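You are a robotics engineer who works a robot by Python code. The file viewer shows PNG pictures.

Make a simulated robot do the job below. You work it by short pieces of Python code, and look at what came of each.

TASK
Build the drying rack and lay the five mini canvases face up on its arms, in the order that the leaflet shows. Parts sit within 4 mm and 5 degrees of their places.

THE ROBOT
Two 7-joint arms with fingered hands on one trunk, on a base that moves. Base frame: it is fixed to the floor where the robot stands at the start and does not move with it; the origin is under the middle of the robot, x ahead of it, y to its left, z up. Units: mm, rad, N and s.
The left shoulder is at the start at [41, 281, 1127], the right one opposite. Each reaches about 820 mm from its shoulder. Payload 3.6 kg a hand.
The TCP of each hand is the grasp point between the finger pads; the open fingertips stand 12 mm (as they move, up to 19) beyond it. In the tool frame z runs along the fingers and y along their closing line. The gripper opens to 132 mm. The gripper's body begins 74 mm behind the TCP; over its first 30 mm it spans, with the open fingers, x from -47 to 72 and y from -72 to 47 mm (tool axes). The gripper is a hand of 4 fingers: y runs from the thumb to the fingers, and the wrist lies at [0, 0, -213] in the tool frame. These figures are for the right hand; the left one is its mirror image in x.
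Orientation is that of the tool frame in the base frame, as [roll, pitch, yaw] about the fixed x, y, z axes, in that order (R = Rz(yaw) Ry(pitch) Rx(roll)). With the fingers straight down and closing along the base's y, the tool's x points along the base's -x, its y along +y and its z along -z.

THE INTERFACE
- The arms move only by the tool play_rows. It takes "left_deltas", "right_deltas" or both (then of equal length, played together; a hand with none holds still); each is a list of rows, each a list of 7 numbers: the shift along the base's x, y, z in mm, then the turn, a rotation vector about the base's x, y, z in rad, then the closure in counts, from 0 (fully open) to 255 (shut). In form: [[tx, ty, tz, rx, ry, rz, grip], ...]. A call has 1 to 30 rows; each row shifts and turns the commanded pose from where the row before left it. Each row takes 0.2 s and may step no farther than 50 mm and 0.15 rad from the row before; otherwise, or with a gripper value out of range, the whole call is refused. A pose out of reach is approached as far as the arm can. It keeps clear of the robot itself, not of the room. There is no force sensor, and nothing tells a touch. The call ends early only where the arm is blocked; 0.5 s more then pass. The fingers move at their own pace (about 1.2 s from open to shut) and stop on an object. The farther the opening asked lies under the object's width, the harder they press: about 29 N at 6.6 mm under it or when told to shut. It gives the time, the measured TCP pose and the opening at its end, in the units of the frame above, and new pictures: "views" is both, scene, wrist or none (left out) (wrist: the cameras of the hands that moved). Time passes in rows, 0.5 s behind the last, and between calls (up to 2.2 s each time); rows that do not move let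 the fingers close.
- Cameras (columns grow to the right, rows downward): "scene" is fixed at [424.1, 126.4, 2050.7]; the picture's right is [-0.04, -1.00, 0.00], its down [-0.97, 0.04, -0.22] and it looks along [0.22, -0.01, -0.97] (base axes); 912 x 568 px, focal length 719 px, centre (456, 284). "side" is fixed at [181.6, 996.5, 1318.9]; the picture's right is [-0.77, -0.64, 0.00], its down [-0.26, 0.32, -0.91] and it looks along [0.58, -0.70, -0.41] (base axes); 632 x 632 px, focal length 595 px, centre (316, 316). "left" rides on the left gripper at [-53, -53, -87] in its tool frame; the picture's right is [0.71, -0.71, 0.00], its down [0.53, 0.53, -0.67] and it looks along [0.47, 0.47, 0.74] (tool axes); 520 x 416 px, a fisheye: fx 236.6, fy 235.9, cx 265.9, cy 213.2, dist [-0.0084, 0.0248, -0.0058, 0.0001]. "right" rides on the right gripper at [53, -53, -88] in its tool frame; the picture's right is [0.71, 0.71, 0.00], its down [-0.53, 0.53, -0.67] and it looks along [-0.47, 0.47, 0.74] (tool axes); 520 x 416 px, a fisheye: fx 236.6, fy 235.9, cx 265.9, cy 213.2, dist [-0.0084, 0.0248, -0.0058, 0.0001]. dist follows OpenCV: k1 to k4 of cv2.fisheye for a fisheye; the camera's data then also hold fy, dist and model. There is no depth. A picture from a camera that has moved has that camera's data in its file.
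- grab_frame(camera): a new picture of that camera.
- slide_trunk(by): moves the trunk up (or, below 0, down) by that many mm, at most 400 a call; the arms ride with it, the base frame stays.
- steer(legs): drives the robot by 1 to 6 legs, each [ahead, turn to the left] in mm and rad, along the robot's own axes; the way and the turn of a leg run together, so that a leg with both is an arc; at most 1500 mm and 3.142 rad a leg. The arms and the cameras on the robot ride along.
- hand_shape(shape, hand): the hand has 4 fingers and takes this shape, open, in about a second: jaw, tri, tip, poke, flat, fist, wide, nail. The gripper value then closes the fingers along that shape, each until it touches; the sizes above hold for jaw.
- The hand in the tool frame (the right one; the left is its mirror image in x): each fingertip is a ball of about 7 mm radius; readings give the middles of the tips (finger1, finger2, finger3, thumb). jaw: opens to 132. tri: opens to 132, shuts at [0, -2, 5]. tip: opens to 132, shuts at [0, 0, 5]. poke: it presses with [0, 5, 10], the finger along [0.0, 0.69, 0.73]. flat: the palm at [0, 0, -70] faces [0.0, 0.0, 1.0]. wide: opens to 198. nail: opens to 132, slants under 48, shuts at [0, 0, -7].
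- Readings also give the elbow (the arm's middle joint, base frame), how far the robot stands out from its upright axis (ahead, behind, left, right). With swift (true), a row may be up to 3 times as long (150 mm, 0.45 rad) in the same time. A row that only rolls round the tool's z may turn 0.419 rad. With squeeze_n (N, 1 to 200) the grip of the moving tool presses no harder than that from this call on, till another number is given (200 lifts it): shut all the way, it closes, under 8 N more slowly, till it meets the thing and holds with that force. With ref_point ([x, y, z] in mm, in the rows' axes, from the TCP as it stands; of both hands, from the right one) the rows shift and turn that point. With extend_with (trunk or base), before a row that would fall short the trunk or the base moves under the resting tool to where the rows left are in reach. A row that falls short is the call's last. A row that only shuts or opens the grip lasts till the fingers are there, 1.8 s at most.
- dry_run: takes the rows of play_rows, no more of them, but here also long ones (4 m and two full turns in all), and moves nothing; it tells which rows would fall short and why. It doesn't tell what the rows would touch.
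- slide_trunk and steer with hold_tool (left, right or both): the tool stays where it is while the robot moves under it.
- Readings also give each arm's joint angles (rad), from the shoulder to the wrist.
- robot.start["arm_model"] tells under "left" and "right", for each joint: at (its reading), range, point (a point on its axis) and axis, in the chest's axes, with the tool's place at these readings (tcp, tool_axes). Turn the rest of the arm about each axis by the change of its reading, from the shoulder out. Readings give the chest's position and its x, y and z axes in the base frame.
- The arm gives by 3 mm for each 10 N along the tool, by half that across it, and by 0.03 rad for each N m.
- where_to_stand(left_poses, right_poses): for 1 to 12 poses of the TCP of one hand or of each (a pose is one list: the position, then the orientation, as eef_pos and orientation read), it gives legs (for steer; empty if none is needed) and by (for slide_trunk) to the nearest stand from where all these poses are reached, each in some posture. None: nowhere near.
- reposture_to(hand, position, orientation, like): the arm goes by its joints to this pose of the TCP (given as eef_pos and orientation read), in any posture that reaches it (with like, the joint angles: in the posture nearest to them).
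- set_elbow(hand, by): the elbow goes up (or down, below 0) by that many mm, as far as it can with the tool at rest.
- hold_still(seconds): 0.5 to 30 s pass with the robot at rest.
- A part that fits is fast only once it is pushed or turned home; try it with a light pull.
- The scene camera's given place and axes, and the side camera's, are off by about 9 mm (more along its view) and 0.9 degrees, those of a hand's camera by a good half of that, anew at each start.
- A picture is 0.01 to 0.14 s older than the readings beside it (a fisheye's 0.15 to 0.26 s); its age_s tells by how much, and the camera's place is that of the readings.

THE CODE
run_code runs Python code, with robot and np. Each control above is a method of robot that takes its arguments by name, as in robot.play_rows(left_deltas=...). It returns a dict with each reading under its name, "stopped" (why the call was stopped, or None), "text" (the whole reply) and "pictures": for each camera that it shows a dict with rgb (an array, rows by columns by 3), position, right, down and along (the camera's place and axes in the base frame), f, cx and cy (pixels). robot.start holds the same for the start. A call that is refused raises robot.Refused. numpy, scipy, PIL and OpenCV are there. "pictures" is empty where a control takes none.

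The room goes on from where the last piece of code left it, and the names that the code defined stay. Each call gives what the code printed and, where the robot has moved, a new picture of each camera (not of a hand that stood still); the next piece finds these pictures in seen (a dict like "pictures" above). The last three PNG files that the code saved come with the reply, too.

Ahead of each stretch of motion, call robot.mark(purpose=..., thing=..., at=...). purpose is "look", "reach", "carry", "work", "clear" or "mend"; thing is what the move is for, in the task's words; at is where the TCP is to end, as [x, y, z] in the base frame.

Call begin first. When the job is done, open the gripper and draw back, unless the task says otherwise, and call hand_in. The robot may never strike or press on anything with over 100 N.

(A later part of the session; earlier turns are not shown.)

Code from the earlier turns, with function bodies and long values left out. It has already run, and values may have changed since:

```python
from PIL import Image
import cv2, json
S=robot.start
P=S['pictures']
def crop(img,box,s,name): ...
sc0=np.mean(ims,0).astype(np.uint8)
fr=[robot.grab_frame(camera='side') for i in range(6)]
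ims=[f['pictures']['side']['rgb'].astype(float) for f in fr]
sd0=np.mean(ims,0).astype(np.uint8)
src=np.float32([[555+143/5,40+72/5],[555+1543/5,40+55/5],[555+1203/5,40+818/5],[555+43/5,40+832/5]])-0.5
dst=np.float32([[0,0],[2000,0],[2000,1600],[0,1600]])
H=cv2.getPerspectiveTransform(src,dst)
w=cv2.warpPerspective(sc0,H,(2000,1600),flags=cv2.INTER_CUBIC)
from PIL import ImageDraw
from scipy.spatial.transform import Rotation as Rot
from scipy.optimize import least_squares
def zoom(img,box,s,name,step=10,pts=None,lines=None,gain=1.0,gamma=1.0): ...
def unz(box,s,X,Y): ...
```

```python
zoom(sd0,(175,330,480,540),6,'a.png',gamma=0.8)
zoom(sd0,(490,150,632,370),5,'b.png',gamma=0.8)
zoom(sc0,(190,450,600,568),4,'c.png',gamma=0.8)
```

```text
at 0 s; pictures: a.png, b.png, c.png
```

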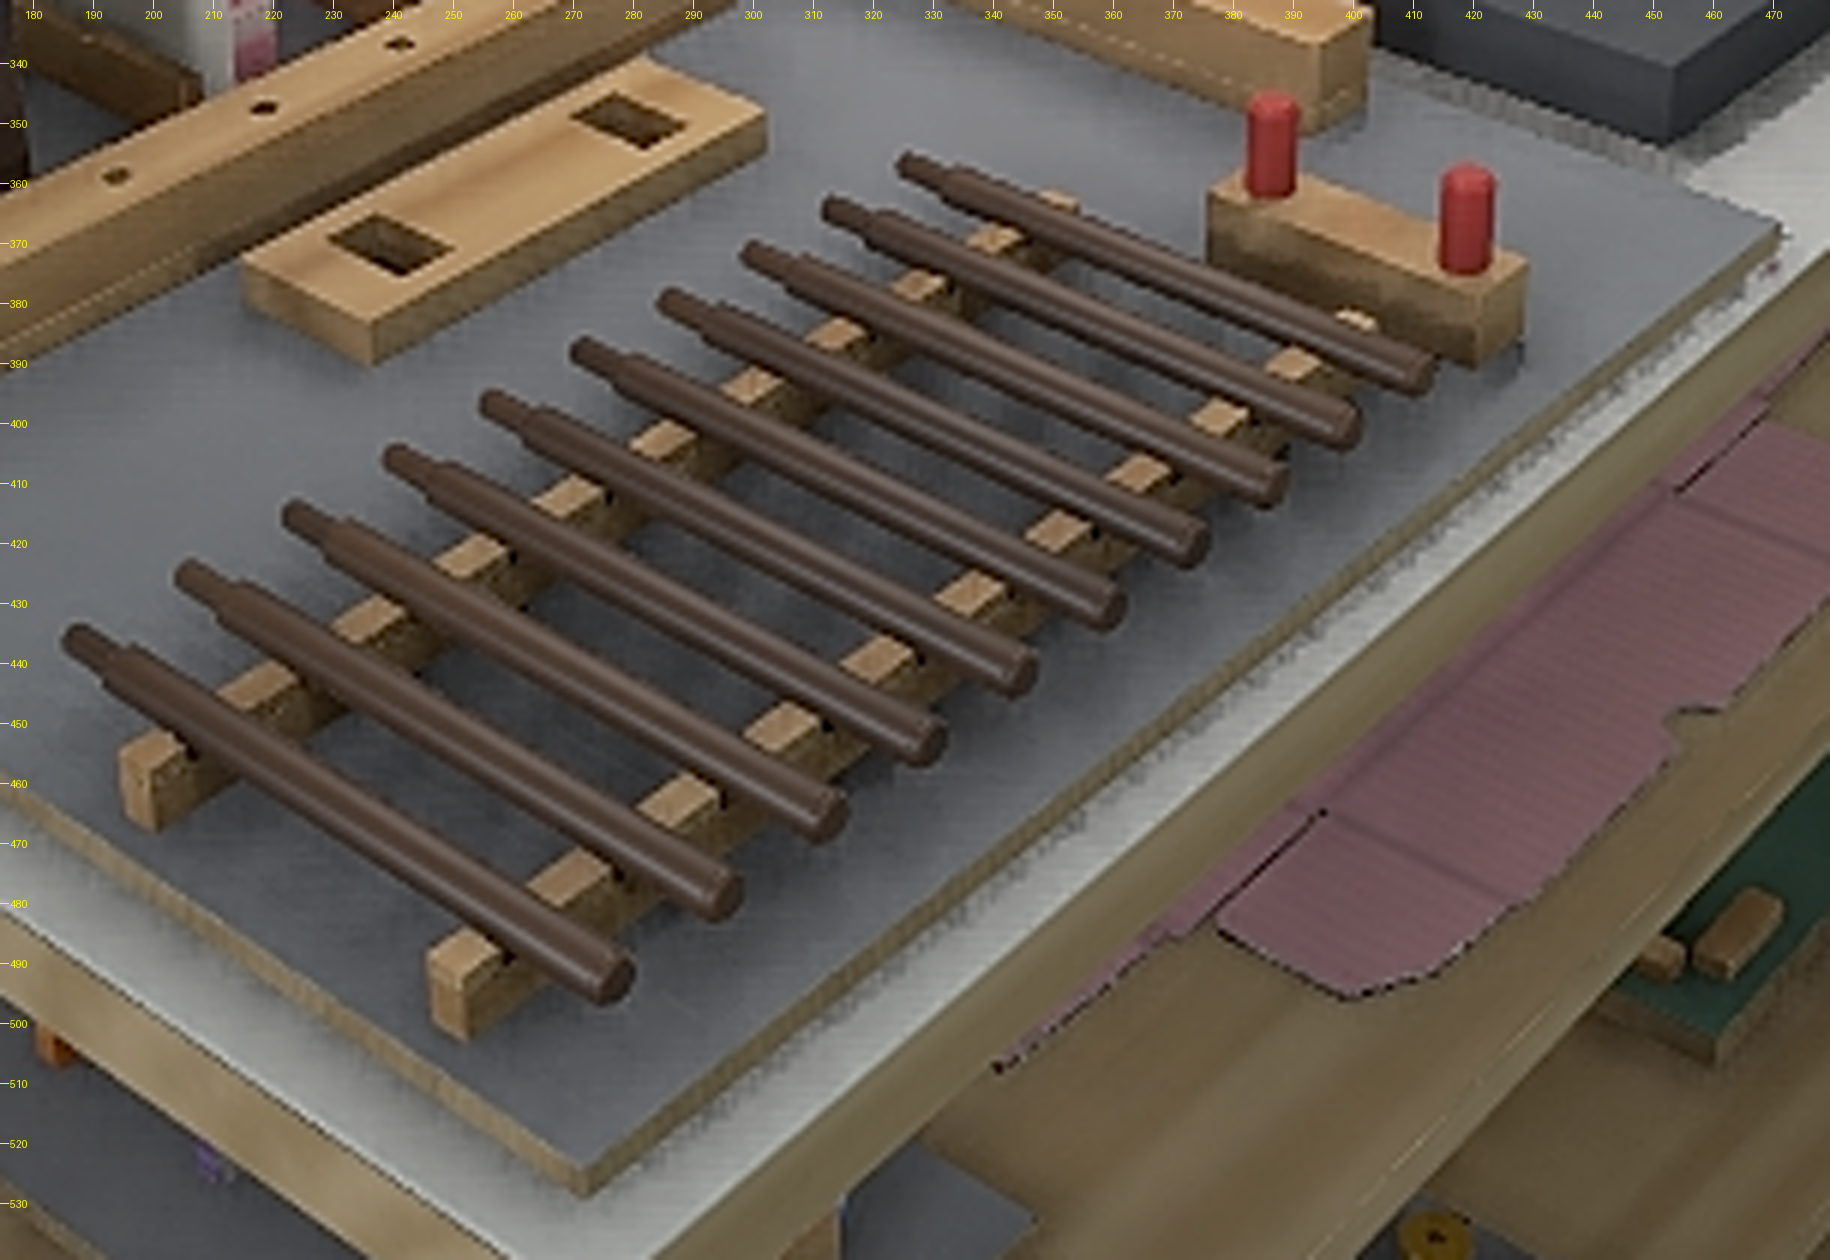

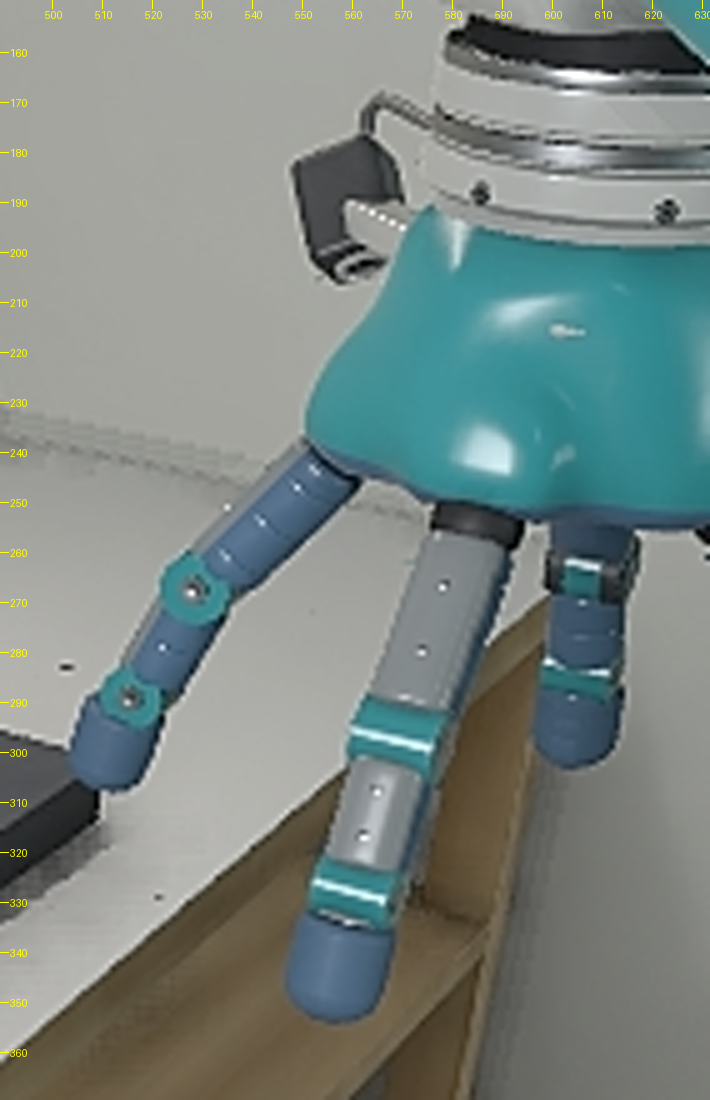

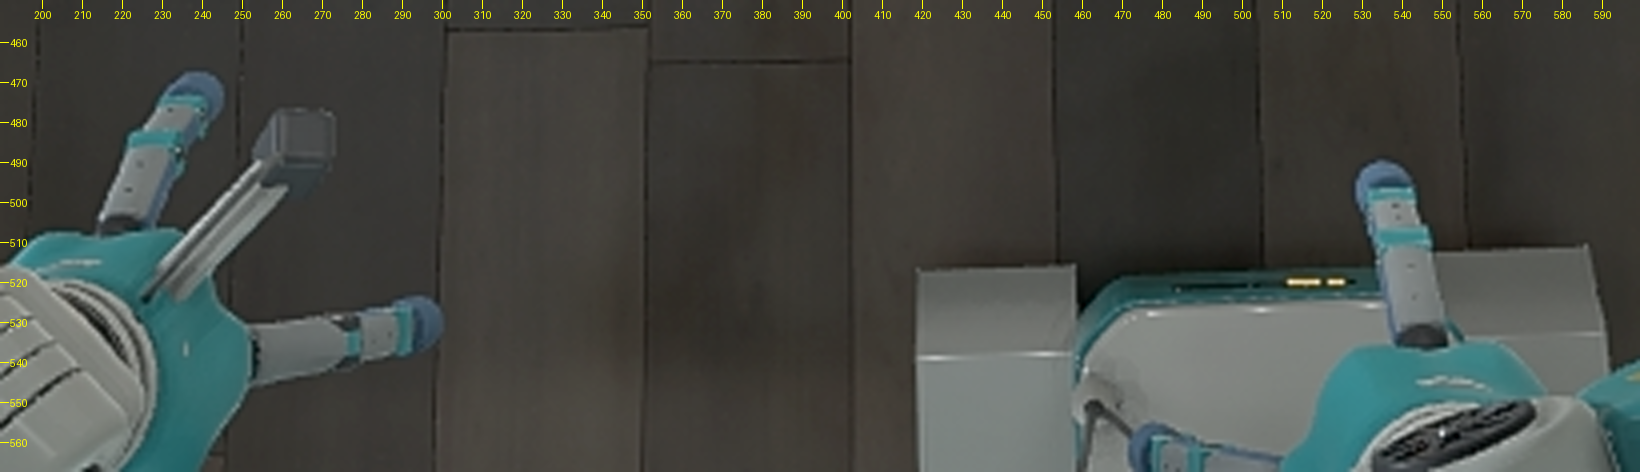

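```python
def camR(c): 
    M=np.array([c['right'],c['down'],c['along']],float)
    u,_,vt=np.linalg.svd(M); return u@vt
CAM0={k:dict(p=np.array(P[k]['position'],float),R=camR(P[k]),f=P[k]['f'],cx=P[k]['cx']-0.5,cy=P[k]['cy']-0.5) for k in ('scene','side')}
def adj(c,d):
    c=dict(c); c['p']=c['p']+d[:3]; c['R']=c['R']@Rot.from_rotvec(d[3:6]).as_matrix().T; return c
def proj(c,X):
    X=np.asarray(X,float); q=(X-c['p'])@c['R'].T
    if 'dist' in c:
        r=np.hypot(q[...,0],q[...,1])+1e-9; th=np.arctan2(r,q[...,2]); k=c['dist']
        td=th*(1+k[0]*th**2+k[1]*th**4+k[2]*th**6+k[3]*th**8)
        return np.stack([c['cx']+c['f']*td*q[...,0]/r,c['cy']+c['fy']*td*q[...,1]/r],-1)
    return np.stack([c['cx']+c['f']*q[...,0]/q[...,2],c['cy']+c['f']*q[...,1]/q[...,2]],-1)
def ray(c,uv):
    if 'dist' in c:
        x=(uv[0]-c['cx'])/c['f'];y=(uv[1]-c['cy'])/c['fy'];td=np.hypot(x,y)+1e-12;th=td;k=c['dist']
        for _ in range(20): th=td/(1+k[0]*th**2+k[1]*th**4+k[2]*th**6+k[3]*th**8)
        d=np.array([np.sin(th)*x/td,np.sin(th)*y/td,np.cos(th)])
    else:
        d=np.array([(uv[0]-c['cx'])/c['f'],(uv[1]-c['cy'])/c['f'],1]);d/=np.linalg.norm(d)
    return c['R'].T@d
def onplane(c,uv,val,ax=2):
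    d=ray(c,uv);return c['p']+d*(val-c['p'][ax])/d[ax]
def tri(obs):
    A=np.zeros((3,3));b=np.zeros(3)
    for c,uv in obs:
        d=ray(c,uv);M=np.eye(3)-np.outer(d,d);A+=M;b+=M@c['p']
    return np.linalg.solve(A,b)
def RE(o): return Rot.from_euler('xyz',o).as_matrix()
def tips(S,h): return np.array(S[h+'_eef_pos'])+np.array(S[h+'_fingertips'])@RE(S[h+'_orientation']).T
A=lambda X,Y:unz((420,190),8,X,Y); B=lambda X,Y:unz((320,250),8,X,Y)
C=lambda X,Y:unz((140,80),6,X,Y); D=lambda X,Y:unz((60,235),6,X,Y)
E=lambda X,Y:unz((130,255),6,X,Y); F=lambda X,Y:unz((175,330),6,X,Y)
G=lambda X,Y:unz((490,150),5,X,Y); Hh=lambda X,Y:unz((190,450),4,X,Y)
M={'baseFL':(A(76,76),B(90,402)),'baseNL':(A(60,1312),B(1073,731)),
'blkFL':(A(205,253),B(340,270)),'blkNL':(A(201,530),B(543,330)),'blkNR':(A(969,536),B(908,147)),
'sockL':(A(371,393),B(530,254)),'sockR':(A(797,395),B(732,154)),
'p2h5':(E(1596,68),B(355,578)),'p2h4':(C(1541,950),B(181,516)),'p2h3':(C(1546,785),D(1572,434)),'p2h2':(C(1550,622),D(1457,393)),
'p1h0':(C(231,708),D(477,901)),'p1h1':(C(408,708),D(651,820)),'p1h2':(C(580,707),D(806,746)),'p1h3':(C(752,707),D(954,678)),'p1h4':(C(924,707),D(1089,613)),'p1h5':(C(1095,706),D(1217,554)),
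'capNL':(C(611,1003),D(1060,893)),'capFL':(C(623,839),D(932,828)),'capNR':(C(1130,1003),D(1457,682)),'capFR':(C(1135,839),D(1337,627)),
'capHL':(C(720,921),D(1080,815)),'capHR':(C(1028,921),D(1320,691)),
'tealFL':(C(127,60),D(67,383)),'tealNL':(C(87,486),D(335,522)),'tealNR':(C(146,486),D(388,498)),
'blackFL':(C(434,60),D(356,290)),'blackNL':(C(404,487),D(632,407)),'blackNR':(C(459,487),D(678,387)),
'pinkFL':(C(740,60),D(618,207)),'pinkNL':(C(715,487),D(896,311)),
'blueFL':(C(1049,60),D(849,133)),'blueNL':(C(1028,487),D(1127,226)),'blueNR':(C(1086,487),D(1165,210)),
'yelFL':(C(1354,60),D(1058,62)),'yelNL':(C(1341,487),D(1335,150)),'yelNR':(C(1399,487),D(1369,134)),
'peg1':(E(1301,416),F(1274,101)),'peg2':(E(1294,635),F(1469,175)),
'matNL':(E(67,778),F(585,1168)),'matNR':(E(1697,775),F(1783,226)),
'spot1':(np.array([618.6,253.0]),B(1088,213)),'spot2':(np.array([639,308.5]),B(1466,267)),
}
for k,(a,b) in M.items():
    X=tri([(CAM0['scene'],a),(CAM0['side'],b)]);print(k,X,proj(CAM0['scene'],X)-a,proj(CAM0['side'],X)-b)
for h in('left','right'):
    T=tips(S,h);print(T);print(proj(CAM0['scene'],T));print(proj(CAM0['side'],T))
print(Hh(196,97),Hh(418,322),Hh(1383,187),Hh(1155,450),G(113,750),G(338,972),G(577,728))
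```

```text
baseFL [842.2  153.33 871.59] [1.04 1.74] [-1.68 -0.61]
baseNL [573.13 165.32 872.6 ] [1.13 2.65] [-2.8  -0.73]
blkFL [788.08 126.95 911.47] [1.07 1.9 ] [-1.79 -0.61]
blkNL [728.64 130.13 912.15] [1.   1.89] [-1.82 -0.57]
blkNR [720.93 -26.07 914.99] [0.71 1.46] [-1.29 -0.35]
sockL [755.98  94.1  913.54] [1.   1.88] [-1.75 -0.56]
sockR [752.16   7.17 915.28] [0.75 1.48] [-1.32 -0.38]
p2h5 [722.37 212.9  881.02] [1.19 2.16] [-2.24 -0.75]
p2h4 [771.59 210.5  881.02] [1.12 1.92] [-1.95 -0.69]
p2h3 [820.94 208.14 880.66] [1.03 1.68] [-1.68 -0.62]
p2h2 [870.01 205.76 880.66] [1.08 1.69] [-1.67 -0.64]
p1h0 [861.21 584.37 872.57] [2.16 2.3 ] [-3.33 -1.42]
p1h1 [858.93 533.49 873.51] [1.96 2.23] [-3.02 -1.29]
p1h2 [857.11 484.17 874.55] [1.73 2.08] [-2.66 -1.13]
p1h3 [854.65 434.64 875.6 ] [1.66 2.12] [-2.56 -1.08]
p1h4 [852.52 385.41 876.92] [1.42 1.92] [-2.21 -0.91]
p1h5 [850.36 336.29 877.92] [1.39 1.97] [-2.17 -0.88]
capNL [771.62 476.97 859.47] [2.03 2.71] [-3.51 -1.41]
capFL [821.2  474.94 859.21] [1.96 2.49] [-3.19 -1.31]
capNR [765.8  329.14 861.33] [1.46 2.29] [-2.58 -0.96]
capFR [813.88 326.94 862.71] [1.71 2.57] [-2.84 -1.11]
capHL [795.25 446.56 859.86] [1.8  2.43] [-3.03 -1.22]
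capHR [791.22 358.08 861.83] [1.57 2.32] [-2.66 -1.03]
tealFL [1015.72  584.53  967.85] [1.96 1.8 ] [-2.45 -1.2 ]
tealNL [890.85 588.87 966.97] [2.26 2.17] [-3.1  -1.45]
tealNR [890.63 573.54 967.49] [1.85 1.81] [-2.54 -1.19]
blackFL [1011.97  500.61  969.09] [1.58 1.61] [-1.96 -0.97]
blackNL [886.87 504.21 969.3 ] [1.63 1.75] [-2.22 -1.04]
blackNR [886.33 489.63 969.99] [1.41 1.54] [-1.93 -0.9 ]
pinkFL [1007.38  416.44  970.84] [1.54 1.73] [-1.91 -0.94]
pinkNL [882.51 420.71 971.06] [1.57 1.87] [-2.16 -0.98]
blueFL [1003.77  332.31  971.9 ] [1.23 1.51] [-1.53 -0.73]
blueNL [878.87 337.41 972.31] [1.29 1.7 ] [-1.8  -0.79]
blueNR [878.4  322.15 972.78] [1.12 1.5 ] [-1.56 -0.68]
yelFL [999.   249.02 974.94] [1.02 1.37] [-1.29 -0.6 ]
yelNL [875.02 254.1  973.67] [1.13 1.63] [-1.6  -0.67]
yelNR [874.43 238.86 974.64] [0.94 1.37] [-1.33 -0.55]
peg1 [623.56 293.39 896.99] [1.39 2.71] [-3.06 -0.96]
peg2 [564.23 295.94 896.6 ] [1.28 2.79] [-3.23 -0.94]
matNL [543.45 643.03 843.45] [2.25 3.6 ] [-6.   -2.25]
matNR [525.95 191.81 850.81] [1.23 3.14] [-3.47 -0.88]
spot1 [ 738.41 -169.34  851.81] [0.63 1.34] [-1.13 -0.28]
spot2 [ 639.09 -194.93  852.36] [0.72 1.69] [-1.45 -0.29]
[[ 398.69  414.85 1056.53]
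 [ 325.75  487.2  1057.14]
 [ 252.49  415.26 1056.77]
 [ 325.94  341.8  1057.36]]
[[240.59 476.7 ]
 [183.76 536.54]
 [237.3  593.85]
 [294.7  531.64]]
[[502.7  313.82]
 [545.66 358.36]
 [651.28 354.18]
 [593.75 309.37]]
[[ 218.2    23.55 1126.27]
 [ 289.75   95.1  1125.66]
 [ 362.2    23.04 1126.63]
 [ 290.14  -50.1  1124.64]]
[[548.9  621.79]
 [485.84 560.62]
 [541.2  496.02]
 [605.05 554.98]]
[[762.87 207.73]
 [690.68 210.01]
 [643.91 192.03]
 [709.07 191.78]]
[238.5  473.75] [294. 530.] [535.25 496.25] [478.25 562.  ] [512.1 299.5] [557.1 343.9] [604.9 295.1]
at 0 s; pictures: none, as the robot has not moved
```

```python
TL=tips(S,'left');TR=tips(S,'right')
anch=[('scene',TL[0],Hh(196,97)),('scene',TL[3],Hh(418,322)),('scene',TR[2],Hh(1383,187)),('scene',TR[1],Hh(1155,450)),
      ('side',TL[0],G(113,750)),('side',TL[1],G(338,972)),('side',TL[3],G(577,728))]
groups=[['baseFL','baseNL'],['blkFL','blkNL','blkNR','sockL','sockR'],[k for k in M if k[:2] in('p1','p2')],[k for k in M if k[:3]=='cap'],
 [k for k in M if k[:3] in('tea','bla','pin','blu','yel')],['peg1','peg2'],['matNL','matNR'],['spot1','spot2']]
names=list(M)
X0=np.array([tri([(CAM0['scene'],M[k][0]),(CAM0['side'],M[k][1])]) for k in names])
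def res(x):
    cs={'scene':adj(CAM0['scene'],x[:6]),'side':adj(CAM0['side'],x[6:12])}
    X=x[12:].reshape(-1,3);r=[]
    r.append(((proj(cs['scene'],X)-np.array([M[k][0] for k in names]))/0.35).ravel())
    r.append(((proj(cs['side'],X)-np.array([M[k][1] for k in names]))/0.35).ravel())
    for c,T,uv in anch: r.append((proj(cs[c],T)-uv)/1.0)
    for g in groups:
        z=np.array([X[names.index(k),2] for k in g]);r.append((z-z.mean())/0.1)
    for i in(0,6): r.append(x[i:i+3]/7);r.append(x[i+3:i+6]/0.01)
    return np.concatenate(r)
sol=least_squares(res,np.r_[np.zeros(12),X0.ravel()],x_scale='jac')
x=sol.x;print(sol.cost,x[:3],np.degrees(x[3:6]),x[6:9],np.degrees(x[9:12]))
CAM={'scene':adj(CAM0['scene'],x[:6]),'side':adj(CAM0['side'],x[6:12])}
LM=dict(zip(names,x[12:].reshape(-1,3)))
for k in names: print(k,LM[k],proj(CAM['scene'],LM[k])-M[k][0],proj(CAM['side'],LM[k])-M[k][1])
for c,T,uv in anch: print(c,proj(CAM[c],T)-uv)
cov=np.linalg.inv(sol.jac.T@sol.jac);i=12+3*names.index('sockL');print(np.sqrt(np.diag(cov)[i:i+3]))
```

```text
32.730820729206634 [ 6.39 -3.86  8.5 ] [-0.08  0.33  0.57] [ 2.61 11.23 -2.09] [0.92 0.02 0.08]
baseFL [855.74 154.64 845.95] [-0.04  0.02] [ 0.02 -0.13]
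baseNL [580.98 164.16 845.96] [ 0.04 -0.02] [-0.01  0.11]
blkFL [800.78 126.99 886.58] [-0.03  0.15] [-0.11 -0.33]
blkNL [740.22 129.53 886.59] [-0.04 -0.05] [ 0.07 -0.01]
blkNR [734.17 -31.97 886.59] [-0.13 -0.16] [ 0.25 -0.12]
sockL [768.88  92.43 886.6 ] [0.14 0.07] [-0.16  0.23]
sockR [766.04   2.46 886.6 ] [ 0.01 -0.13] [0.1  0.27]
p2h5 [732.93 214.71 855.92] [ 0.04 -0.04] [0.   0.14]
p2h4 [783.19 212.67 855.92] [ 0.01 -0.12] [0.09 0.2 ]
p2h3 [833.4  210.73 855.92] [-0.09 -0.18] [0.21 0.12]
p2h2 [883.49 208.72 855.92] [ 0.01 -0.04] [0.03 0.09]
p1h0 [868.54 595.96 855.92] [-0.08 -0.04] [ 0.06 -0.03]
p1h1 [866.98 544.18 855.91] [-0.13 -0.05] [ 0.1  -0.08]
p1h2 [865.95 493.89 855.91] [-0.19 -0.15] [ 0.2  -0.03]
p1h3 [864.21 443.29 855.91] [-0.1  -0.04] [ 0.08 -0.08]
p1h4 [862.95 392.89 855.92] [-0.11 -0.19] [0.2  0.11]
p1h5 [861.48 342.59 855.92] [-0.02 -0.05] [0.05 0.05]
capNL [779.54 485.91 839.57] [0.2  0.21] [-0.24 -0.  ]
capFL [829.82 484.23 839.57] [0.12 0.14] [-0.16 -0.04]
capNR [775.23 334.81 839.55] [-0.22  0.05] [ 0.1 -0.4]
capFR [824.74 332.69 839.58] [0.36 0.39] [-0.51  0.02]
capHL [803.92 455.05 839.57] [0.03 0.03] [-0.03  0.  ]
capHR [801.13 364.46 839.57] [0.08 0.04] [-0.08  0.05]
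tealFL [1024.78  596.41  952.94] [0.21 0.08] [-0.16  0.14]
tealNL [897.8  600.25 952.91] [0.02 0.26] [-0.17 -0.42]
tealNR [898.06 584.69 952.91] [-0.28 -0.16] [ 0.24 -0.1 ]
blackFL [1022.34  511.09  952.93] [0.01 0.01] [-0.01 -0.  ]
blackNL [895.64 514.09 952.93] [-0.13 -0.17] [0.18 0.11]
blackNR [895.56 499.2  952.94] [-0.19 -0.38] [0.37 0.41]
pinkFL [1019.35  425.31  952.93] [0.23 0.24] [-0.32 -0.09]
pinkNL [892.64 428.89 952.93] [0.1  0.07] [-0.11  0.04]
blueFL [1016.9   339.37  952.92] [0.05 0.16] [-0.16 -0.28]
blueNL [890.13 343.71 952.92] [-0.02  0.04] [-0.02 -0.11]
blueNR [889.95 328.03 952.92] [-0.1  -0.13] [0.17 0.05]
yelFL [1014.33  253.82  952.94] [0.28 0.15] [-0.32  0.33]
yelNL [887.44 258.32 952.92] [-0.02  0.09] [-0.06 -0.25]
yelNR [887.32 242.53 952.93] [-0.04 -0.11] [0.12 0.15]
peg1 [631.15 296.49 873.8 ] [0.08 0.03] [-0.07  0.1 ]
peg2 [570.52 298.61 873.79] [-0.11 -0.11] [ 0.14 -0.08]
matNL [546.37 653.38 825.12] [ 0.23 -0.16] [-0.01  0.26]
matNR [532.22 191.28 825.09] [-0.1  0.3] [-0.16 -0.46]
spot1 [ 754.11 -180.83  817.77] [-0.04 -0.11] [0.14 0.08]
spot2 [ 652.32 -208.55  817.76] [-0.03 -0.06] [ 0.08 -0.02]
scene [-0.17  1.06]
scene [-2.56 -0.21]
scene [0.58 1.13]
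scene [ 2.01 -1.26]
side [0.81 0.79]
side [-0.19 -0.55]
side [-1.4   0.05]
[1.99 1.59 1.47]
at 0 s; pictures: none, as the robot has not moved
```

```python
import time
cs,cd=CAM['scene'],CAM['side']
print('finger1 in tool plane')
for n,uv in dict(base=G(333,462),pip=G(193,591),dip=G(130,697),tip=G(113,750),palmcorner=G(305,420),wristring=G(432,210),cam=G(292,165)).items():
    print(n,onplane(cd,uv,414.8,1)-np.array(S['left_eef_pos']))
print('post1',[onplane(cs,C(*p),855.9) for p in [(1356,656),(1353,756),(307,659),(301,757),(167,680),(167,738)]])
print('post2',[onplane(cs,p,855.9) for p in [E(1535,327),E(1648,327),C(1506,366),C(1610,366),C(1531,241),C(1591,241),C(1558,299),C(1554,461)]])
print('cap holes',[onplane(cs,C(*p),839.6) for p in [(690,870),(757,870),(751,972),(684,972),(996,870),(1063,870),(1060,972),(994,972)]])
print('sock',[onplane(cs,A(*p),886.6) for p in [(295,319),(448,320),(445,468),(293,467),(302,325),(441,325),(441,463),(302,463)]])
print('base',[onplane(cs,A(*p),846) for p in [(76,76),(1070,82),(60,1312),(1102,1318)]])
for a,b in [((188,131),(70,635)),((1161,131),(902,163)),((138,718),(614,980)),((1138,718),(1418,377))]:
    X=tri([(cs,E(*a)),(cd,F(*b))]);print('rod',X,proj(cs,X)-E(*a))
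for a,b in [((82,633),(455,982)),((1261,694),(1480,292))]:
    X=tri([(cs,E(*a)),(cd,F(*b))]);print('rail/holder',X,proj(cs,X)-E(*a))
print('shoulder',onplane(cs,E(1159,191),846))
print('table',[onplane(cs,p,818) for p in [(132,395.5),(816,382),(155,108),(560,104)]])
print('robot front',[onplane(cs,(437,516),z) for z in (100,200,300)])
# rectify black canvas face
def rect(img,c,o,ex,ey,W,Hh_,s):
    u,v=np.meshgrid(np.arange(0,W,1/s),np.arange(0,Hh_,1/s))
    X=o+u[...,None]*ex+v[...,None]*ey; p=proj(c,X).astype(np.float32)
    return cv2.remap(img,p[...,0],p[...,1],cv2.INTER_CUBIC)
yaw=np.radians(-1.9);ex=np.array([np.cos(yaw),np.sin(yaw),0]);ey=np.array([-np.sin(yaw),np.cos(yaw),0]);ez=np.array([0,0,1.])
Image.fromarray(rect(sc0,cs,LM['blackNR']-5*ex+5*ez,ex,-ez,137,137,4)).save('a.png')
w=cv2.warpPerspective(sc0,np.array([[3,0,-4500],[0,3,-3300],[0,0,1]])@H,(1400,1500),flags=cv2.INTER_CUBIC)
Image.fromarray((255*np.clip(1.6*(w/255)**0.7,0,1)).astype(np.uint8)).save('b.png')
```

```text
finger1 in tool plane
base [37.69  0.   67.94]
pip [61.62  0.   34.96]
dip [71.66  0.    8.37]
tip [73.72  0.   -4.63]
palmcorner [44.47  0.   75.39]
wristring [ 27.26   0.   120.21]
cam [ 54.83   0.   125.16]
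post1 [array([874.57, 265.94, 855.9 ]), array([843.68, 266.93, 855.9 ]), array([882.99, 574.3 , 855.9 ]), array([852.72, 574.57, 855.9 ]), array([877.71, 615.07, 855.9 ]), array([859.77, 614.06, 855.9 ])]
post2 [array([657.76, 233.03, 855.9 ]), array([656.77, 201.02, 855.9 ]), array([964.74, 220.79, 855.9 ]), array([963.81, 189.72, 855.9 ]), array([1004.86,  212.82,  855.9 ]), array([1004.31,  194.77,  855.9 ]), array([985.83, 204.96, 855.9 ]), array([934.02, 206.87, 855.9 ])]
cap holes [array([819.91, 464.38, 839.6 ]), array([819.31, 444.64, 839.6 ]), array([788.1 , 445.57, 839.6 ]), array([788.7 , 465.21, 839.6 ]), array([817.17, 374.22, 839.6 ]), array([816.56, 354.48, 839.6 ]), array([785.34, 355.01, 839.6 ]), array([785.93, 374.36, 839.6 ])]
sock [array([785.82, 108.24, 886.6 ]), array([784.61,  75.77, 886.6 ]), array([752.08,  77.6 , 886.6 ]), array([753.28, 109.68, 886.6 ]), array([784.44, 106.8 , 886.6 ]), array([783.55,  77.29, 886.6 ]), array([753.2 ,  78.41, 886.6 ]), array([754.1 , 107.75, 886.6 ])]
base [array([855.75, 154.56, 846.  ]), array([847.66, -65.83, 846.  ]), array([580.93, 164.23, 846.  ]), array([572.89, -55.98, 846.  ])]
rod [729.58 622.66 844.11] [-0.05 -0.06]
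rod [720.89 341.61 843.94] [0.02 0.03]
rod [561.21 627.37 843.78] [-0.26 -0.41]
rod [552.96 347.03 843.99] [-0.29 -0.64]
rail/holder [585.96 645.49 841.93] [-0.32 -0.47]
rail/holder [557.53 311.42 849.9 ] [-0.16 -0.36]
shoulder [702.72 341.68 846.  ]
table [array([527.96, 670.36, 818.  ]), array([ 514.82, -501.4 ,  818.  ]), array([1059.99,  663.  ,  818.  ]), array([1045.28,  -94.23,  818.  ])]
robot front [array([248.46, 173.3 , 100.  ]), array([257.75, 170.71, 200.  ]), array([267.04, 168.12, 300.  ])]
at 0 s; pictures: a.png, b.png
```

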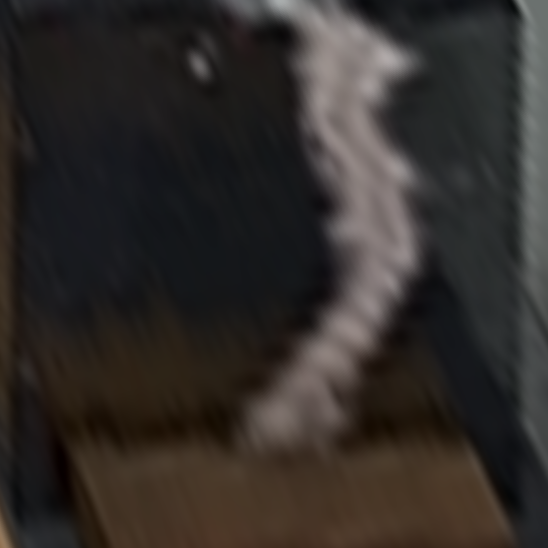

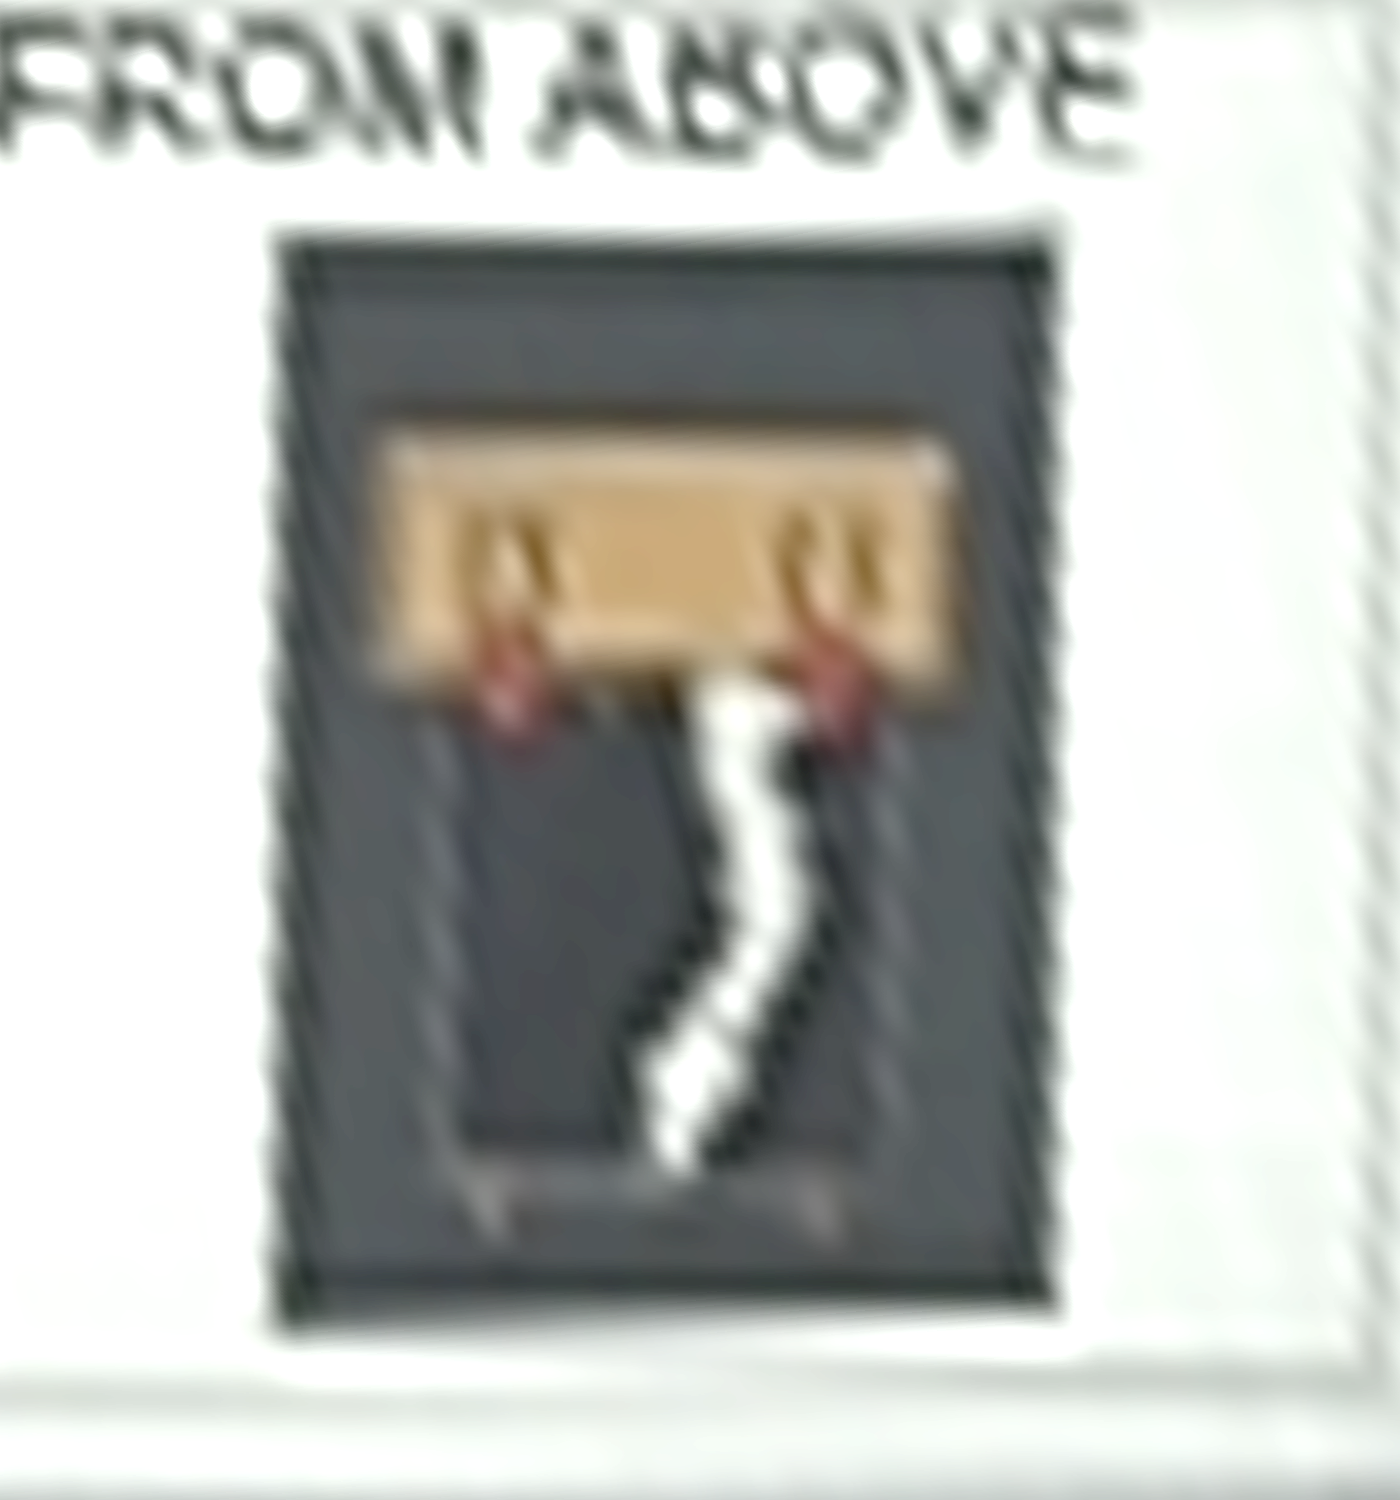

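```python
def pose(p,R): return list(map(float,p))+list(map(float,Rot.from_matrix(R).as_euler('xyz')))
Rx=lambda a:Rot.from_euler('x',a,degrees=True).as_matrix()
Ry=lambda a:Rot.from_euler('y',a,degrees=True).as_matrix()
Rz=lambda a:Rot.from_euler('z',a,degrees=True).as_matrix()
DOWN=np.diag([-1.,1,-1])
tests={'canvasTop_teal':[pose([960,592,935],DOWN)],'canvasTop_yel':[pose([950,250,935],DOWN)],
'canvasTop_all':[pose([960,592,935],DOWN),pose([950,250,935],DOWN),pose([645,50,935],Ry(-90)@DOWN)],
'canvas30':[pose([960,592,935],Ry(-30)@DOWN),pose([950,250,935],Ry(-30)@DOWN),pose([645,50,935],Ry(-90)@DOWN)],
'post1':[pose([864,430,845],DOWN)],'post2':[pose([825,210,845],DOWN)],
'posts':[pose([864,430,845],DOWN),pose([825,210,845],DOWN),pose([767,2,1060],Ry(-90)@DOWN)],
'cap':[pose([802,410,840],DOWN),pose([767,47,1210],DOWN)],
'rods':[pose([630,625,848],DOWN),pose([650,5,1125],DOWN),pose([650,5,925],DOWN)]}
for k,v in tests.items():
    r=robot.where_to_stand(left_poses=v);print(k,r['text'])
r=robot.where_to_stand(right_poses=[pose([825,210,845],DOWN),pose([767,2,1060],Ry(-90)@DOWN)]);print(r)
```

```text
solution.py:74: UserWarning: Gimbal lock detected. Setting third angle to zero since it is not possible to uniquely determine all angles.
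canvasTop_teal legs: [[0.0, 1.166], [571.2, 0.0], [0.0, -2.737]]
by: 0.0
canvasTop_yel legs: [[0.0, 0.588], [270.4, 0.0], [0.0, -2.159]]
by: 0.0
canvasTop_all legs: [[0.0, 1.107], [503.1, 0.0], [0.0, -2.677]]
by: 0.0
canvas30 legs: [[0.0, 1.107], [335.4, 0.0], [0.0, -2.154]]
by: 0.0
post1 legs: [[0.0, 0.785], [212.1, 0.0], [0.0, -1.833]]
by: -100.0
post2 legs: [[150.0, 0.0], [0.0, -0.524]]
by: -100.0
posts legs: [[0.0, 0.785], [212.1, 0.0], [0.0, -1.833]]
by: 0.0
cap legs: [[0.0, 0.464], [167.7, 0.0], [0.0, -1.511]]
by: 0.0
rods legs: [[0.0, 0.464], [167.7, 0.0], [0.0, -0.988]]
by: 0.0
{'stopped': None, 'text': 'legs: [[0.0, 1.19], [403.9, 0.0], [0.0, -0.667]]\nby: -100.0', 'legs': [[0.0, 1.19], [403.9, 0.0], [0.0, -0.667]], 'by': -100.0, 'pictures': {}}
at 0 s; pictures: scene, side
```

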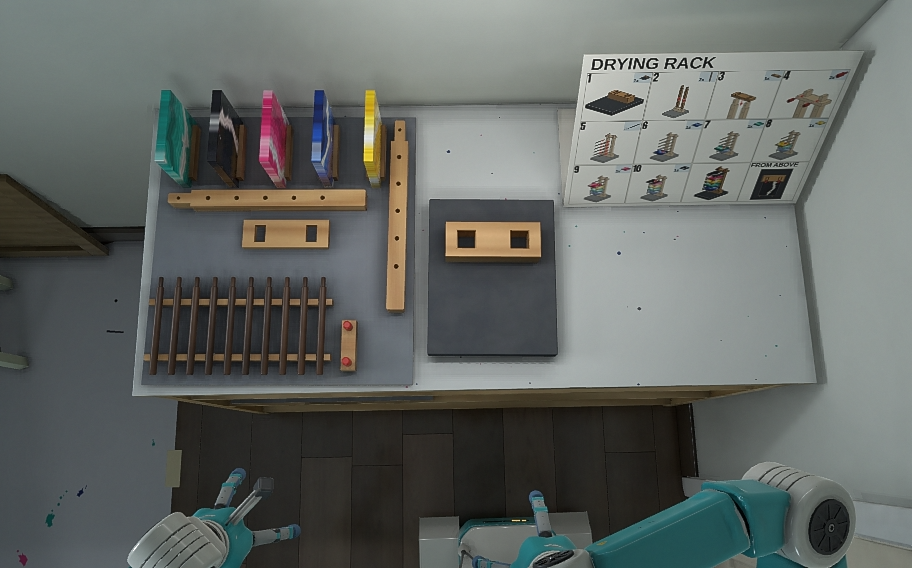

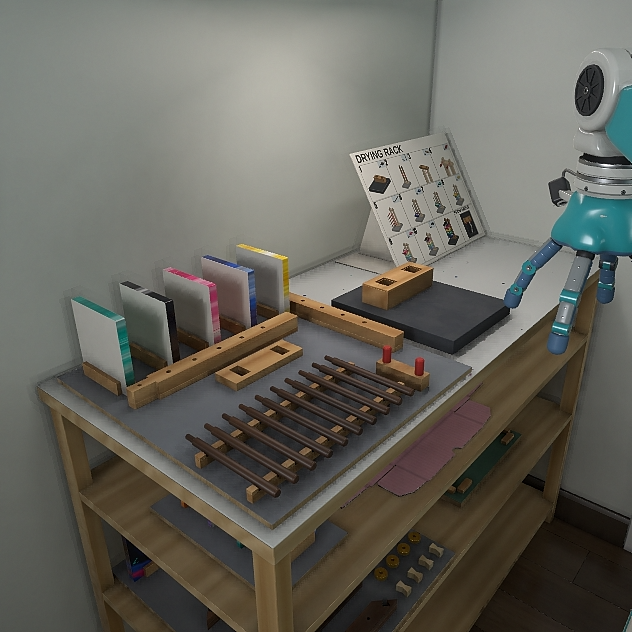

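```python
import warnings;warnings.filterwarnings('ignore')
AM=S['arm_model']
def rotv(a,t):
    K=np.array([[0,-a[2],a[1]],[a[2],0,-a[0]],[-a[1],a[0],0]]);return np.eye(3)+np.sin(t)*K+(1-np.cos(t))*K@K
class Arm:
    def __init__(s,m):
        s.at=np.array(m['at']);s.rng=np.array(m['range']);s.pt=np.array(m['point']);s.ax=np.array(m['axis']);s.ax/=np.linalg.norm(s.ax,axis=1)[:,None]
        s.tcp=np.array(m['tcp']);s.R=np.array(m['tool_axes']).T
    def fk(s,q):
        R=np.eye(3);t=np.zeros(3);pts=[];axs=[]
        for i in range(7):
            pts.append(R@s.pt[i]+t);axs.append(R@s.ax[i])
            Ri=rotv(s.ax[i],q[i]-s.at[i]);t=t+R@(s.pt[i]-Ri@s.pt[i]);R=R@Ri
        return R@s.tcp+t,R@s.R,np.array(pts),np.array(axs)
    def ik(s,p,R,q0,it=60,mid=0.0):
        q=np.array(q0,float);c=s.rng.mean(1);h=(s.rng[:,1]-s.rng[:,0])/2
        for k in range(it):
            pp,RR,pts,axs=s.fk(q);e=np.r_[(p-pp)/300,Rot.from_matrix(R@RR.T).as_rotvec()]
            J=np.r_[np.cross(axs,pp-pts).T/300,axs.T];Ji=J.T@np.linalg.inv(J@J.T+1e-4*np.eye(6))
            dq=Ji@e+(np.eye(7)-Ji@J)@(-mid*((q-c)/h)**3/h)*(k<it-8)
            n=np.abs(dq).max()
            if n>0.3:dq*=0.3/n
            q=np.clip(q+dq,s.rng[:,0]+0.02,s.rng[:,1]-0.02)
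            if mid==0 and np.abs(e).max()<1e-4:break
        return q,np.abs(e).max()*300
AL=Arm(AM['left']);AR=Arm(AM['right'])
for q4 in (0.05,0.3,0.6,1.0,2.5):
    q=AL.at.copy();q[3]=q4;p,R,pts,_=AL.fk(q);print(q4,np.linalg.norm(p-213*R[:,2]-pts[1]))
def hcam(pic):
    return dict(p=np.array(pic['position'],float),R=camR(pic),f=pic['f'],fy=pic['fy'],cx=pic['cx']-0.5,cy=pic['cy']-0.5,dist=np.array(pic['dist']))
for h,n in(('left','a.png'),('right','b.png')):
    c=hcam(P[h]);uv=proj(c,np.array([CAM0['side']['p'],[181,996,600],[181,996,0]]));print(uv, (c['p']-S[h+'_eef_pos'])@RE(S[h+'_orientation']))
    zoom(P[h]['rgb'],(0,0,520,416),3,n,step=50,pts=list(uv)+list(proj(c,tips(S,h))),gamma=0.7)
```

```text
0.05 601.2325201264583
0.3 601.9547936373147
0.6 590.4513780727351
1.0 554.6099642689265
2.5 245.61359056404316
[[127.66 458.59]
 [179.1  232.98]
 [209.54 153.23]] [-55.48 -53.98 -87.29]
[[494.47 385.66]
 [429.04 233.29]
 [384.19 165.24]] [ 54.52 -51.02 -87.12]
at 0 s; pictures: a.png, b.png
```

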